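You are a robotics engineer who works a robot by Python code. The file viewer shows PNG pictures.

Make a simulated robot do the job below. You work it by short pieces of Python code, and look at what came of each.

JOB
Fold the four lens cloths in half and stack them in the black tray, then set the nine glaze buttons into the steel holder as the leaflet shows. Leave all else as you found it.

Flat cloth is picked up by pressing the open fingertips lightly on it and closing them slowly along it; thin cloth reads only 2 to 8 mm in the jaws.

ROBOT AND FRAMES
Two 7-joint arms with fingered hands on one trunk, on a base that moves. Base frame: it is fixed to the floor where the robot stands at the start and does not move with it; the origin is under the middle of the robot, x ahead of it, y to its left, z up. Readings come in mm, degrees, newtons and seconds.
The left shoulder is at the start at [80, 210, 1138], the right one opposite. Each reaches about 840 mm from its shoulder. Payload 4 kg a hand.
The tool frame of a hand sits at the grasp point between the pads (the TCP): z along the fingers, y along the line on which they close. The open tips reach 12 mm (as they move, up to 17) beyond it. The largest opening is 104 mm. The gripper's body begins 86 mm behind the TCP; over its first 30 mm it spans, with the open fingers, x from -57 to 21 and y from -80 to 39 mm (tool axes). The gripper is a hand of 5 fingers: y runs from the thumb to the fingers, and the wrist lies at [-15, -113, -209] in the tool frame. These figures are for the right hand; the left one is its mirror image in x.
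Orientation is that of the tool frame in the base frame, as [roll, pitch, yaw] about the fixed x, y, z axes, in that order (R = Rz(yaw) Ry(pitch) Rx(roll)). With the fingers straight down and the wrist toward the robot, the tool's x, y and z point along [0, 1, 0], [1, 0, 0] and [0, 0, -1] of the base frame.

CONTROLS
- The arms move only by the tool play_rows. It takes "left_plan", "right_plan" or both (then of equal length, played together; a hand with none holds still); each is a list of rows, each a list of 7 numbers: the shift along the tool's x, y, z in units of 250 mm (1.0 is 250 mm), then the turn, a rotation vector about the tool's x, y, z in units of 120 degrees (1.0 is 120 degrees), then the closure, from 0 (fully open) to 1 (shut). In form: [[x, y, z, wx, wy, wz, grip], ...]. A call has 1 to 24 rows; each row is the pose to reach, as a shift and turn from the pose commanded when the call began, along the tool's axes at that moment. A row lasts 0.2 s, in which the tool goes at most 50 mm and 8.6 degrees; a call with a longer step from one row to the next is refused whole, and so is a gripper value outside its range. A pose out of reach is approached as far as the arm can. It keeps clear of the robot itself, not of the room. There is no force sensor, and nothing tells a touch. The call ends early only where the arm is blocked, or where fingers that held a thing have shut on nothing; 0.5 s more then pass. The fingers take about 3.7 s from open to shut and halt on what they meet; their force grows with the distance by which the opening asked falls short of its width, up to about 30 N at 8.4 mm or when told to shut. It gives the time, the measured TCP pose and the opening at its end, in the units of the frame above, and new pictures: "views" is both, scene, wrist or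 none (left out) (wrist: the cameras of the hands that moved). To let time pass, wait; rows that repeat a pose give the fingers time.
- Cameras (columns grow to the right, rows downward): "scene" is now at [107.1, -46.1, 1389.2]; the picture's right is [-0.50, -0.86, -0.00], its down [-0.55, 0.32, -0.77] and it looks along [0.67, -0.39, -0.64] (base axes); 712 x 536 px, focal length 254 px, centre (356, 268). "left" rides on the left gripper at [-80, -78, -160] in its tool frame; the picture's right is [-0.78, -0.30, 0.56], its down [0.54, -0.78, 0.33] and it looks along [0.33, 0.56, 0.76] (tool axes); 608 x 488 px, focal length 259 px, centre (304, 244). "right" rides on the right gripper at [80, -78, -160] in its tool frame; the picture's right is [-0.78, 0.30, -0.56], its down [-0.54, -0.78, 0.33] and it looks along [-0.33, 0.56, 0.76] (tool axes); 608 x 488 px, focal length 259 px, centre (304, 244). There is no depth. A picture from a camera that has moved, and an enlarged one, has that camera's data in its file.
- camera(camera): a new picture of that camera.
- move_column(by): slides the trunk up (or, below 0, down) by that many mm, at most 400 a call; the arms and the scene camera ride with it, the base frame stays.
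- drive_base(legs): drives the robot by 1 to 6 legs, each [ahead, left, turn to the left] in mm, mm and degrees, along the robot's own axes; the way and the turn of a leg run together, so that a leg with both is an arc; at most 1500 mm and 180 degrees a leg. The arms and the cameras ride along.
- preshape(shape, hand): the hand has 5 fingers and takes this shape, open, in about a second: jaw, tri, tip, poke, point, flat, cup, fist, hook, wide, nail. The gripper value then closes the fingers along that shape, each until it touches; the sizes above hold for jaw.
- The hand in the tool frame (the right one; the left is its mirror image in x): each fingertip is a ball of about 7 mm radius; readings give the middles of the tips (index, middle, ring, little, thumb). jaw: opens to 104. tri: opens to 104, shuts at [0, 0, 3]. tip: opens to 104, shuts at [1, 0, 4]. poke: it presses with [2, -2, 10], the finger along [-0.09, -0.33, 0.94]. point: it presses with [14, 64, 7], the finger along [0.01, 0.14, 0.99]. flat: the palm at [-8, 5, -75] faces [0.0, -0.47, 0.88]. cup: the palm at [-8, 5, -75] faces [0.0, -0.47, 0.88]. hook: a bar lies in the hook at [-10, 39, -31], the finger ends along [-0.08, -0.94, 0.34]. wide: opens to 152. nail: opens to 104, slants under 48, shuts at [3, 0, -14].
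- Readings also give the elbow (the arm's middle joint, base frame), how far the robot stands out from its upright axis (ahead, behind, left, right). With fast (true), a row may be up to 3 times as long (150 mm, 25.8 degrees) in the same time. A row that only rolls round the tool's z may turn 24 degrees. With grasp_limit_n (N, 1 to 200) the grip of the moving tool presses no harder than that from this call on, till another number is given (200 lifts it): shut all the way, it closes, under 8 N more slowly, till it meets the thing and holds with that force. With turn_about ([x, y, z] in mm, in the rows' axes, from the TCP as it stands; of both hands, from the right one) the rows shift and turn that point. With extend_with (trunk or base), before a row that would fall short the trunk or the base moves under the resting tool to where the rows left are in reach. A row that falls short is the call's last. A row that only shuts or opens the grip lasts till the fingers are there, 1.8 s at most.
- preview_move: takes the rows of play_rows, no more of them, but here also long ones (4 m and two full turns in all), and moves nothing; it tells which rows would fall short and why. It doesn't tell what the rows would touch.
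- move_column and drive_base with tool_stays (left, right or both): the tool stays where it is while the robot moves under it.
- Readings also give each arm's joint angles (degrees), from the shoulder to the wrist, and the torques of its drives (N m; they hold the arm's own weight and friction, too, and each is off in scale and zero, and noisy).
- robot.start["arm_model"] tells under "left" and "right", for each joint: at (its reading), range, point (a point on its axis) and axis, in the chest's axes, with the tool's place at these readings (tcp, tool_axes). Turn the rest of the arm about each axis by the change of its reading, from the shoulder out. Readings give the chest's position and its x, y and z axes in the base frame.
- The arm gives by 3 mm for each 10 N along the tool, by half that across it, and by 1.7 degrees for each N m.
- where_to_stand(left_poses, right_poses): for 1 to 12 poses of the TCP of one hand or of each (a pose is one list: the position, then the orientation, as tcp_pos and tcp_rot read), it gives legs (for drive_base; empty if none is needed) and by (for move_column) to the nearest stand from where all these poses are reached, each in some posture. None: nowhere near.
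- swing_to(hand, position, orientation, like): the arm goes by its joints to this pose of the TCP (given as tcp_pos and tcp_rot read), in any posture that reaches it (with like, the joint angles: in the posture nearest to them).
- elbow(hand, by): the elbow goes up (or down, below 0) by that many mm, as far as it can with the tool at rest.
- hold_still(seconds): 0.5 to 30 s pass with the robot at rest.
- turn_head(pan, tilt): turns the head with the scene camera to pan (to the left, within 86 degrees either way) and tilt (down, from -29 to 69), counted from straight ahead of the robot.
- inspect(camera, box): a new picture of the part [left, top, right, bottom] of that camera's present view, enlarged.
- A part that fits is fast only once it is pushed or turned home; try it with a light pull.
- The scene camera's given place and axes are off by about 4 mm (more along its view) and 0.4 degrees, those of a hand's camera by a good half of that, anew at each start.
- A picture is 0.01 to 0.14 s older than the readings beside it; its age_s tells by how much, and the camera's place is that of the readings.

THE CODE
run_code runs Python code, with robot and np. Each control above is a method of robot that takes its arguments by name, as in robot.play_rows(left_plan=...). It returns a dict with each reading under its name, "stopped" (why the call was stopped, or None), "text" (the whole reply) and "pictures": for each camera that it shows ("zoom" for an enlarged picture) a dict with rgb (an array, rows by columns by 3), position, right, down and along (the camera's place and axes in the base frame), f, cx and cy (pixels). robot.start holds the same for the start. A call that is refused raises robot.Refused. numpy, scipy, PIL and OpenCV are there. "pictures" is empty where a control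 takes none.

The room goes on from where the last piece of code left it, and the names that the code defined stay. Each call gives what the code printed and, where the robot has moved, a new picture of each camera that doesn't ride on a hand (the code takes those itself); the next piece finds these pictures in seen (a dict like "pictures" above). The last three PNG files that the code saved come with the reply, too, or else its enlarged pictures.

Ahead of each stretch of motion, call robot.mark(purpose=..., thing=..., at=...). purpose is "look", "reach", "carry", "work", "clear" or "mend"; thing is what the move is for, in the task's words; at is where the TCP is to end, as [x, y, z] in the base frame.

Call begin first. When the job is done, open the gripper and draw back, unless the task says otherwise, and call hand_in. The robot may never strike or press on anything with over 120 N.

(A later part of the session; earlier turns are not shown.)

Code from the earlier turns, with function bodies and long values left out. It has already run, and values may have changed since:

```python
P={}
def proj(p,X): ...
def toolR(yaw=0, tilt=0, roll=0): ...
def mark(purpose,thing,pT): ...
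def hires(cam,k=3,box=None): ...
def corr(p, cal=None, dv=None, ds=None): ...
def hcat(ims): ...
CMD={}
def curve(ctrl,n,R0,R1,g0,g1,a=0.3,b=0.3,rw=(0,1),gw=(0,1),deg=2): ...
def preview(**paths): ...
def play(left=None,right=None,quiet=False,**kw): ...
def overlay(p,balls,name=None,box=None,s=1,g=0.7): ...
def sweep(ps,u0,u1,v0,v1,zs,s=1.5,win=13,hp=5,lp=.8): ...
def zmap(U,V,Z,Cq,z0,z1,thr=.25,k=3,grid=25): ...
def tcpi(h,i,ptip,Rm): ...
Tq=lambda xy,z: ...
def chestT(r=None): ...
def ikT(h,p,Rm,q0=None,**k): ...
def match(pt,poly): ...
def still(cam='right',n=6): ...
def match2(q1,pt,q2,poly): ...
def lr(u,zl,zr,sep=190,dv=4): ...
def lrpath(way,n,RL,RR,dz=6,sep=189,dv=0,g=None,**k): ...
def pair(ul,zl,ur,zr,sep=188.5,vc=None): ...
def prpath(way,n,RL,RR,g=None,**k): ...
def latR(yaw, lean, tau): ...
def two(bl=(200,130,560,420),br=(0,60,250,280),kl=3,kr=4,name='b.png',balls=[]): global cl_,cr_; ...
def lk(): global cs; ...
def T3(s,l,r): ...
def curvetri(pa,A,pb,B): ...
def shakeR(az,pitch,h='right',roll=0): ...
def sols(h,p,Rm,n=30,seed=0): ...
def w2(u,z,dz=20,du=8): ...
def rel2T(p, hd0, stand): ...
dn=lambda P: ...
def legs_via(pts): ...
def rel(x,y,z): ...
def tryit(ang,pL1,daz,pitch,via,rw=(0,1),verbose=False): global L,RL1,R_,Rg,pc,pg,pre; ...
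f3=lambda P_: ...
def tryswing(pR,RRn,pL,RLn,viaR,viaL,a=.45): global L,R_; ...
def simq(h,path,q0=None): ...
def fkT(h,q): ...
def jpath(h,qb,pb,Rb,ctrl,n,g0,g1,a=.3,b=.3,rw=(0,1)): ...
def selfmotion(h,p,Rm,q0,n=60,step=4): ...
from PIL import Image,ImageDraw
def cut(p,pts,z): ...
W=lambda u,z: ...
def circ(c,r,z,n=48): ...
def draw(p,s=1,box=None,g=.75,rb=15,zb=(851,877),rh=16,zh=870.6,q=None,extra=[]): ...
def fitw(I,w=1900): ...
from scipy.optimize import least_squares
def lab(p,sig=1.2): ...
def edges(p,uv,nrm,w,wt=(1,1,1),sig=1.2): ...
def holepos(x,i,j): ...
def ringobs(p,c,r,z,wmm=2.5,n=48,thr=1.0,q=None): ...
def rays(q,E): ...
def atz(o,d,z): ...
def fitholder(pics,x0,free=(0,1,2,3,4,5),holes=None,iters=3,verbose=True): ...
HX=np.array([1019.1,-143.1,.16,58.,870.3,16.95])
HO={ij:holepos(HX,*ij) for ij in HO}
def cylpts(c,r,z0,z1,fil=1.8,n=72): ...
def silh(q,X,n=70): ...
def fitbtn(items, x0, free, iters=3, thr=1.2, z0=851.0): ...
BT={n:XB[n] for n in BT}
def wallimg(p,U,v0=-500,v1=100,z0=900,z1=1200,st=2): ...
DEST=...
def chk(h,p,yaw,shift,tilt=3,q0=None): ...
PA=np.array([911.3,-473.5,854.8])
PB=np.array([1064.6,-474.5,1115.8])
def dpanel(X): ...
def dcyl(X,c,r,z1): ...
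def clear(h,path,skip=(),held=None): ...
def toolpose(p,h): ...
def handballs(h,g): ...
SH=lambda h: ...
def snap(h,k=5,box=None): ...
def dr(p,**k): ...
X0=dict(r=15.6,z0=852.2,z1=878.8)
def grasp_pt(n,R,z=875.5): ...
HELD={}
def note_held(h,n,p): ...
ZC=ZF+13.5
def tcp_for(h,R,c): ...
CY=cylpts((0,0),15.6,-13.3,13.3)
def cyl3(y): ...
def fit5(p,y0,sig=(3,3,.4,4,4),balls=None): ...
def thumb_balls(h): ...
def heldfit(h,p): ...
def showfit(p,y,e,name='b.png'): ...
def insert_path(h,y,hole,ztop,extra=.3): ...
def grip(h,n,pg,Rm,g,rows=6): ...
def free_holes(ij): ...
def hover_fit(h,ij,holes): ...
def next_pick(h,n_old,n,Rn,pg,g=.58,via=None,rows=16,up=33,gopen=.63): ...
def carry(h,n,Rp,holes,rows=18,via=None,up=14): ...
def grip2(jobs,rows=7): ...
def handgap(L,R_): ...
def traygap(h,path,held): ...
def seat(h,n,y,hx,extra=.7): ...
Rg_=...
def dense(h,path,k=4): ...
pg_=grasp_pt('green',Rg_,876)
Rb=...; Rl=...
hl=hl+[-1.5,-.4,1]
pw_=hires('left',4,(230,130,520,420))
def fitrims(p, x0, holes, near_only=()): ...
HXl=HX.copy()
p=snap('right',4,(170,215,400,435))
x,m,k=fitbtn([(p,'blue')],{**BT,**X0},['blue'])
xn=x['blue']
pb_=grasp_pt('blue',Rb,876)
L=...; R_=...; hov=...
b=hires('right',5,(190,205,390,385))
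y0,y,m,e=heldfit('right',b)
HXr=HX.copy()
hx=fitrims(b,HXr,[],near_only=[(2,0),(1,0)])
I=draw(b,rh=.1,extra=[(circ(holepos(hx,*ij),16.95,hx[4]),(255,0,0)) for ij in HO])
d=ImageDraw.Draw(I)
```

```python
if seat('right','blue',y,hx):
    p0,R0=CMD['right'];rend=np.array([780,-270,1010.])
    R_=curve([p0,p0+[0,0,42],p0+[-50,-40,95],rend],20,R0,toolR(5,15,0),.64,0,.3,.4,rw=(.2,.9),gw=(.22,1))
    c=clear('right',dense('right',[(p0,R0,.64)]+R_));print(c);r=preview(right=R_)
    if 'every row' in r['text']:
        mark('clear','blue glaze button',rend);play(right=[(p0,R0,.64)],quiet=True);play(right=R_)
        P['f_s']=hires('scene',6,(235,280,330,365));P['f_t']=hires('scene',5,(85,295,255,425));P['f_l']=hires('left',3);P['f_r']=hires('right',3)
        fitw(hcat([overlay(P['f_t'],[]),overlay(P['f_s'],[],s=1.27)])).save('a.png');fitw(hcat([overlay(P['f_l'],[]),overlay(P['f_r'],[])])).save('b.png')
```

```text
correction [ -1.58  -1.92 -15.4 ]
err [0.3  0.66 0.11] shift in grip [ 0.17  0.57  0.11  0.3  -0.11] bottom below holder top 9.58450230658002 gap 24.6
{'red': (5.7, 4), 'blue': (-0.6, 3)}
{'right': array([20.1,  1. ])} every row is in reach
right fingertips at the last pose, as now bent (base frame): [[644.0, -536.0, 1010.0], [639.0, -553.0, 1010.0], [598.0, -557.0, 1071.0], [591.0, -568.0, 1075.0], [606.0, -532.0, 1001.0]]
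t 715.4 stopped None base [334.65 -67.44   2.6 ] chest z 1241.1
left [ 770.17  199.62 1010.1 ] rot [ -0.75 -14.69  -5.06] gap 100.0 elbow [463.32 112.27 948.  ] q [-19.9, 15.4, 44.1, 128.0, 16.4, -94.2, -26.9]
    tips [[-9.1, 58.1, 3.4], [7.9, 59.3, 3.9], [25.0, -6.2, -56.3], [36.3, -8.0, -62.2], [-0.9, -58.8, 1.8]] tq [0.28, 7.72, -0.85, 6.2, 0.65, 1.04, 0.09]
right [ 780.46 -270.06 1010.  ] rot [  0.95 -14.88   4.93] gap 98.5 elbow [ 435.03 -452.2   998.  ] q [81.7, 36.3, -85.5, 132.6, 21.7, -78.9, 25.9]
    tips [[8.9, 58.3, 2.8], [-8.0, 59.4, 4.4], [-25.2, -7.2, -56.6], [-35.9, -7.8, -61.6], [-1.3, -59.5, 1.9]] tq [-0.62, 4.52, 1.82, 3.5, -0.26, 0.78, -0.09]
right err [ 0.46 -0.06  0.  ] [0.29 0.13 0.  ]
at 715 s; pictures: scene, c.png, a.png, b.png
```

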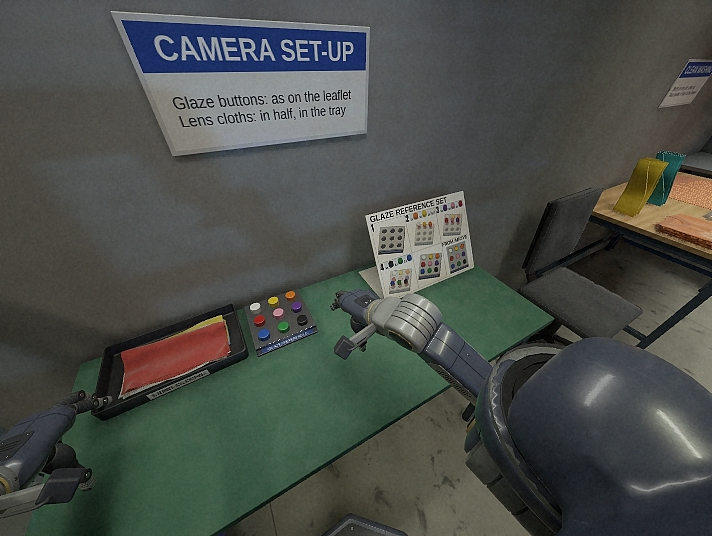

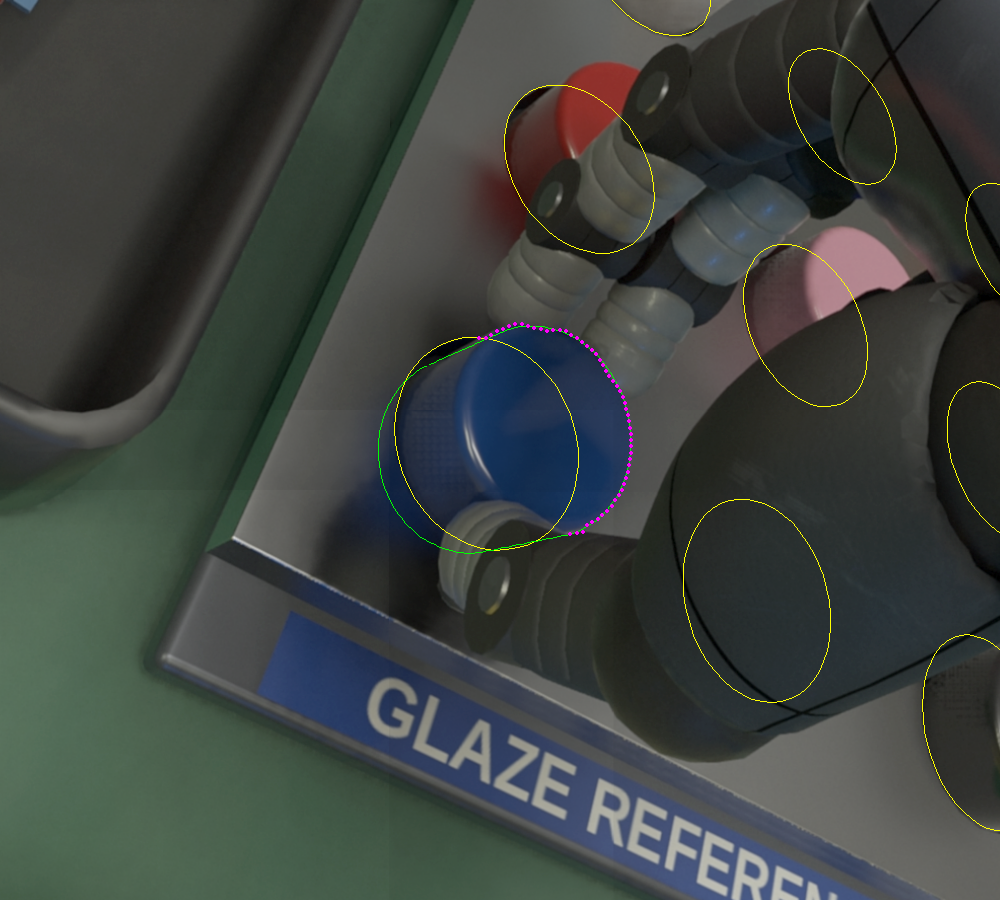

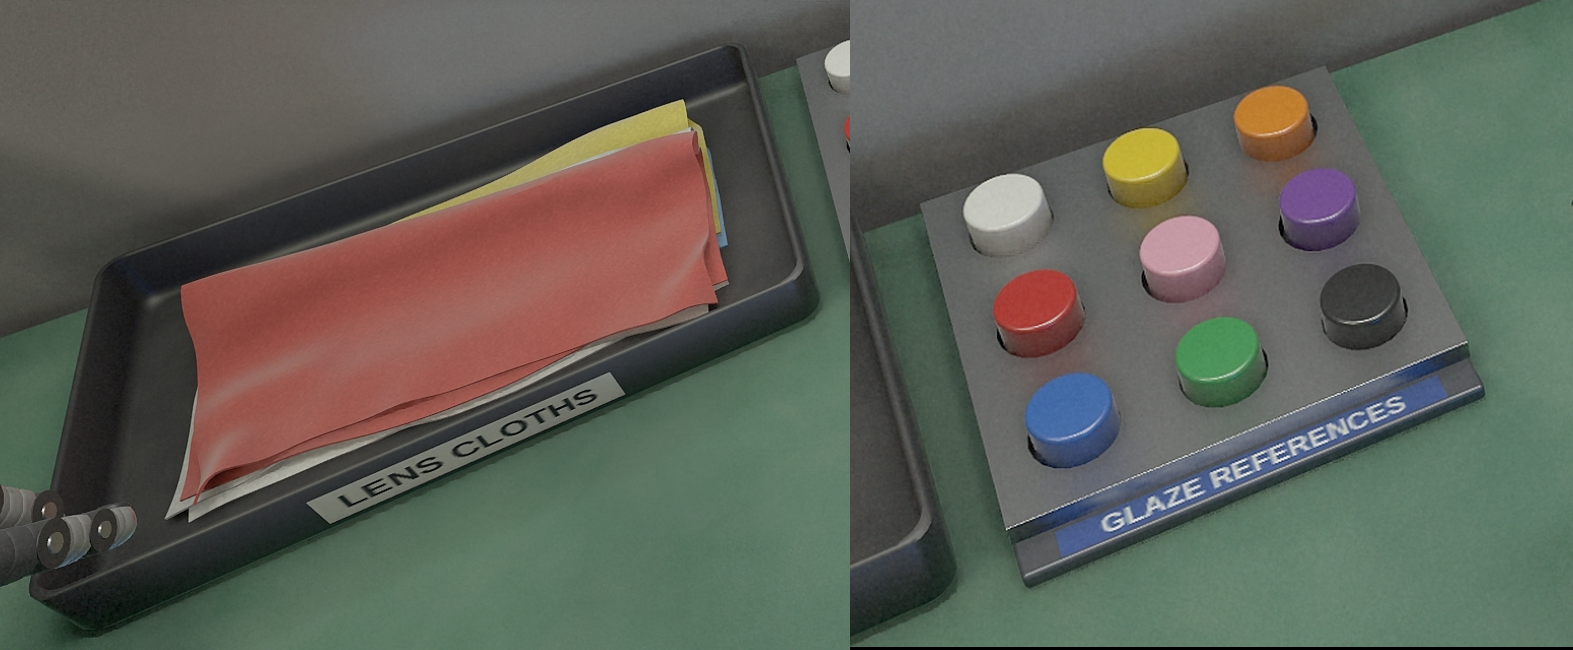

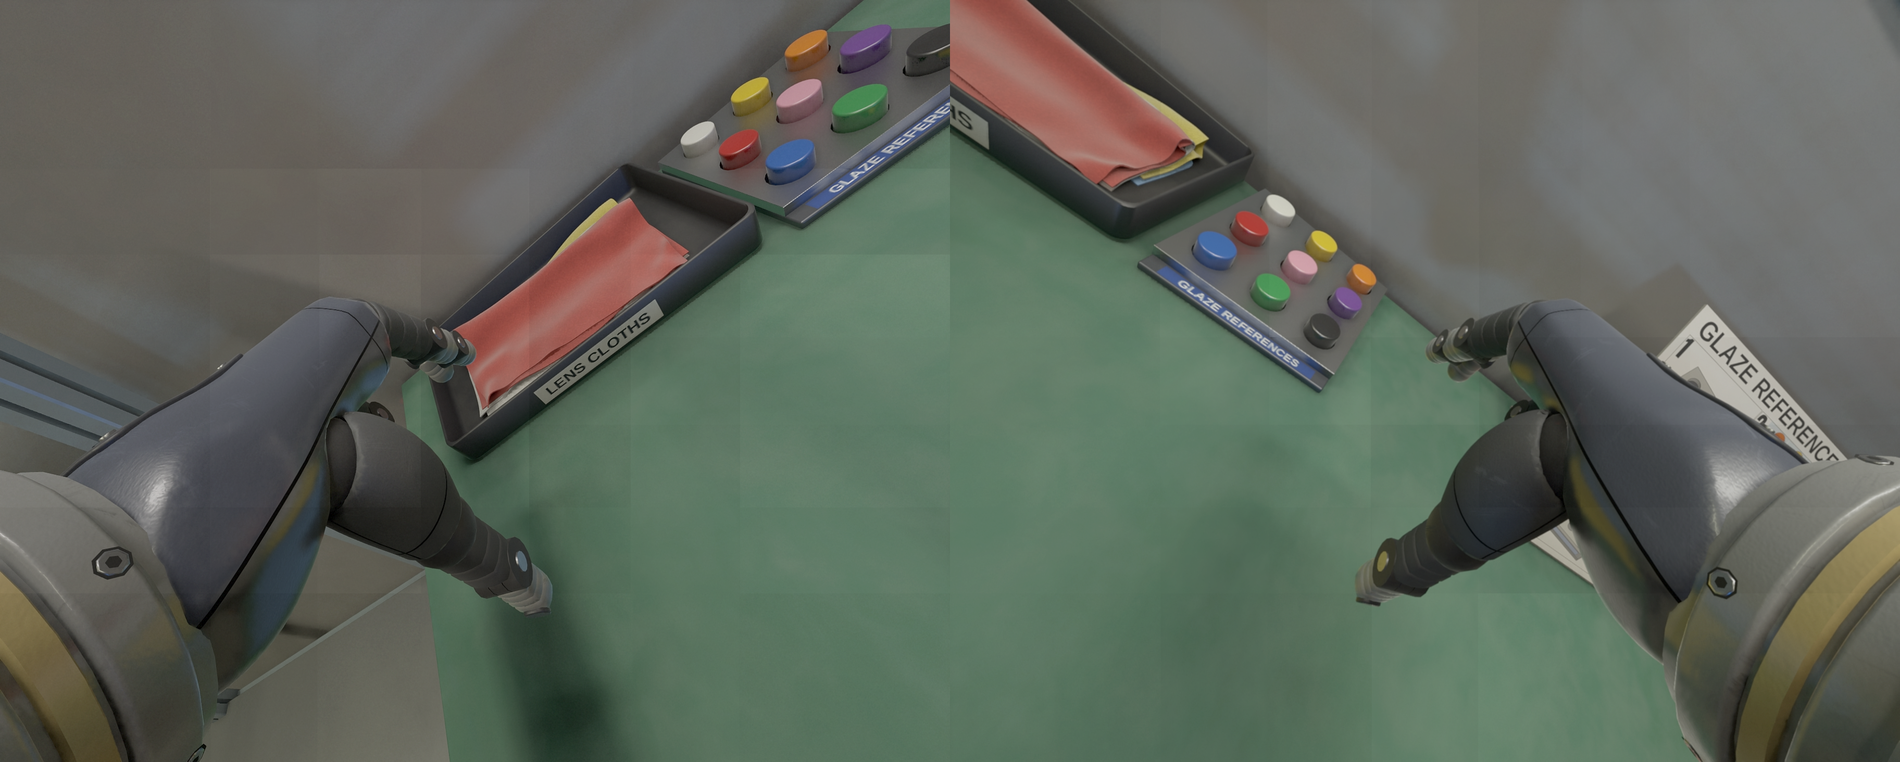

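```python
pr2=hires('right',6,(110,110,290,260));ps2=P['f_s'];pl2=hires('left',5,(400,0,608,150))
for n,ij in DEST.items():
    y=np.r_[HO[ij],873.6]
    for it in range(3):
        obs=[]
        for p in (pr2,ps2,pl2):
            q=corr(p);X=y+CY;uv,nr=silh(q,X,100);sc=q['f']/((y-q['position'])@q['along']);top=proj(q,y+[0,0,13]);up=top-proj(q,y);up/=np.linalg.norm(up)
            k=nr@up>-.15;e,g=edges(p,uv[k],nr[k],max(3,(2.5,1.5,1)[it]*sc),wt=(.6,1,1));m=g>.8;obs.append((q,e[m],nr[k][m],sc))
        res=lambda y:np.concatenate([((proj(q,y+CY)@nr.T).max(0)-np.sum(e*nr,1))/sc for q,e,nr,sc in obs if len(e)])
        s=least_squares(res,y,loss='cauchy',f_scale=.3);y=s.x
    print(n,'off centre',np.round(y[:2]-HO[ij],1),'top above holder',round(y[2]+13.3-870.2,1),'fit',round(np.median(abs(s.fun)),2))
e1=hires('right',6,(60,40,190,140));overlay(e1,[],s=1.8).save('a.png')
lf=hires('scene',4,(350,180,485,315));I=overlay(lf,[]);d=ImageDraw.Draw(I)
for X in (PA,PB,[1060.7,-893.4,1117.4]):
    x=proj(corr(lf),X);d.ellipse([x[0]-5,x[1]-5,x[0]+5,x[1]+5],outline=(255,0,0))
I.save('b.png')
```

```text
white off centre [-0.3  0.2] top above holder 16.8 fit 0.15
yellow off centre [ 0.4 -0.1] top above holder 16.4 fit 0.31
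orange off centre [-1.5  1.6] top above holder 17.0 fit 0.28
red off centre [-0.5 -0.8] top above holder 16.0 fit 0.22
pink off centre [-0.9 -0.4] top above holder 17.2 fit 0.15
purple off centre [-1.4 -0.5] top above holder 17.2 fit 0.13
blue off centre [-0.8 -1.2] top above holder 16.1 fit 0.22
green off centre [-1.  -0.1] top above holder 16.4 fit 0.23
black off centre [-1.  0.] top above holder 16.2 fit 0.25
at 715 s; pictures: a.png, b.png
```

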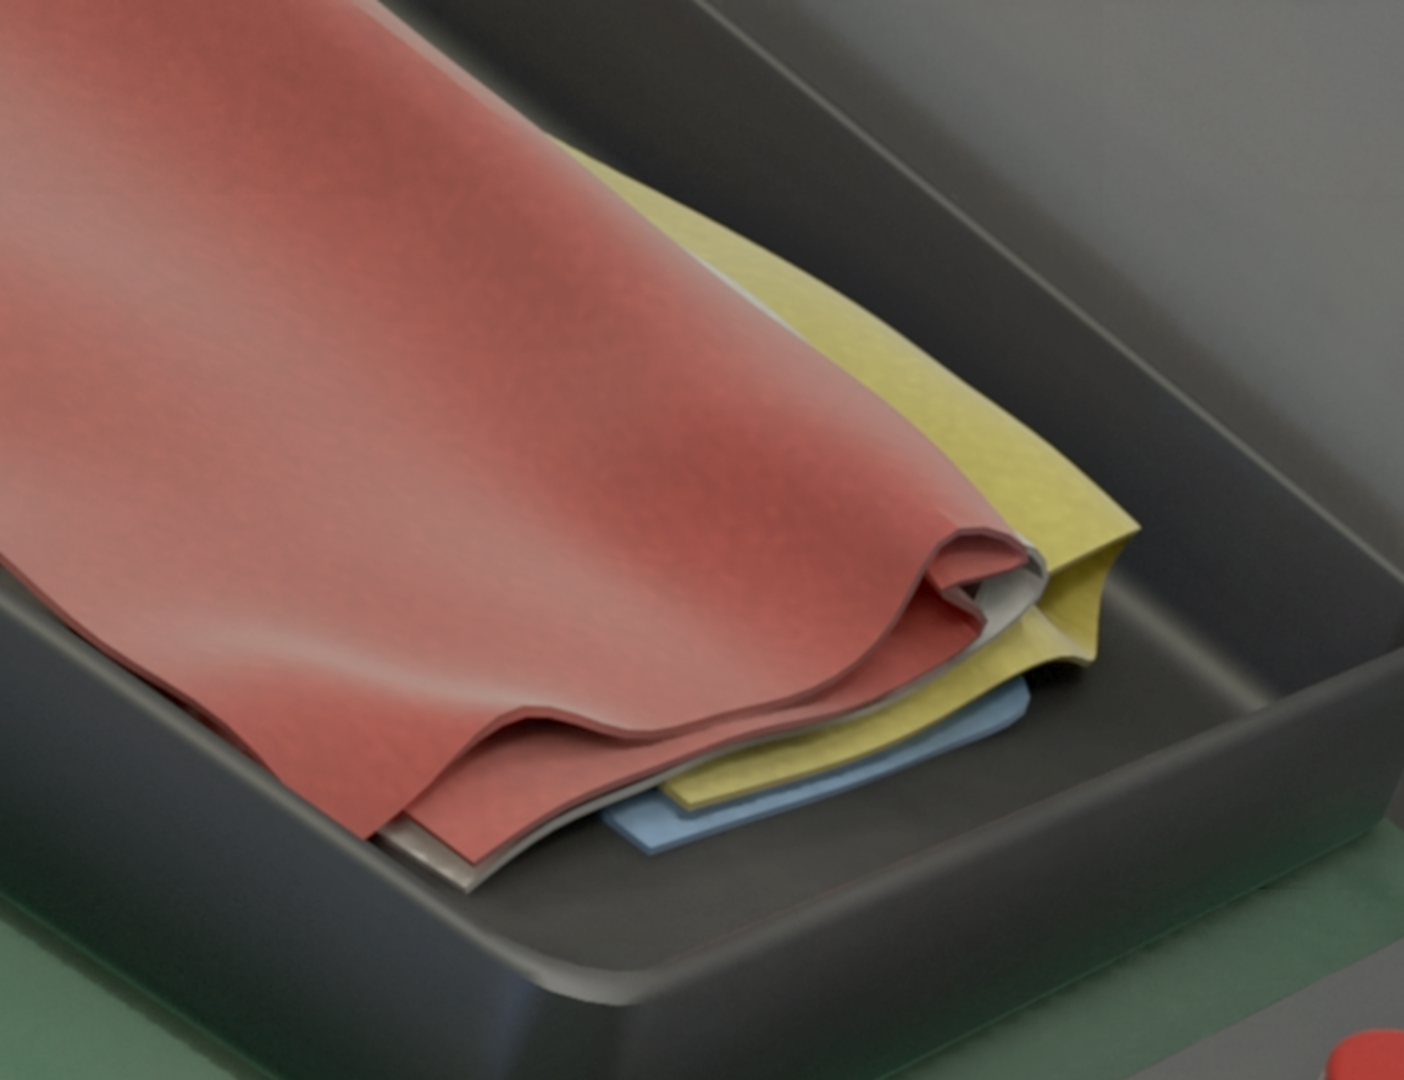

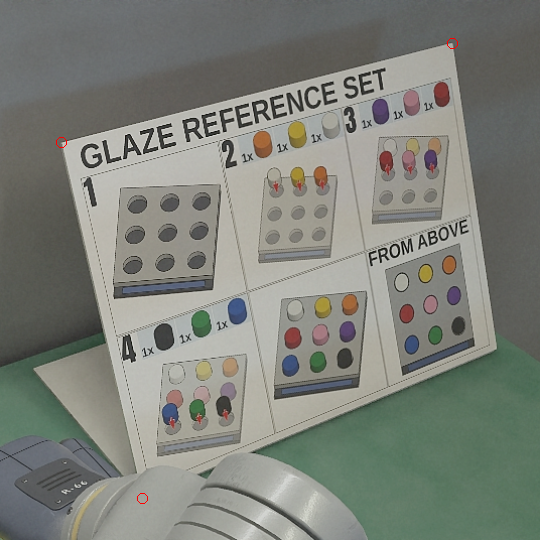

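Request:
hand_in()

```text
Handed in.
```

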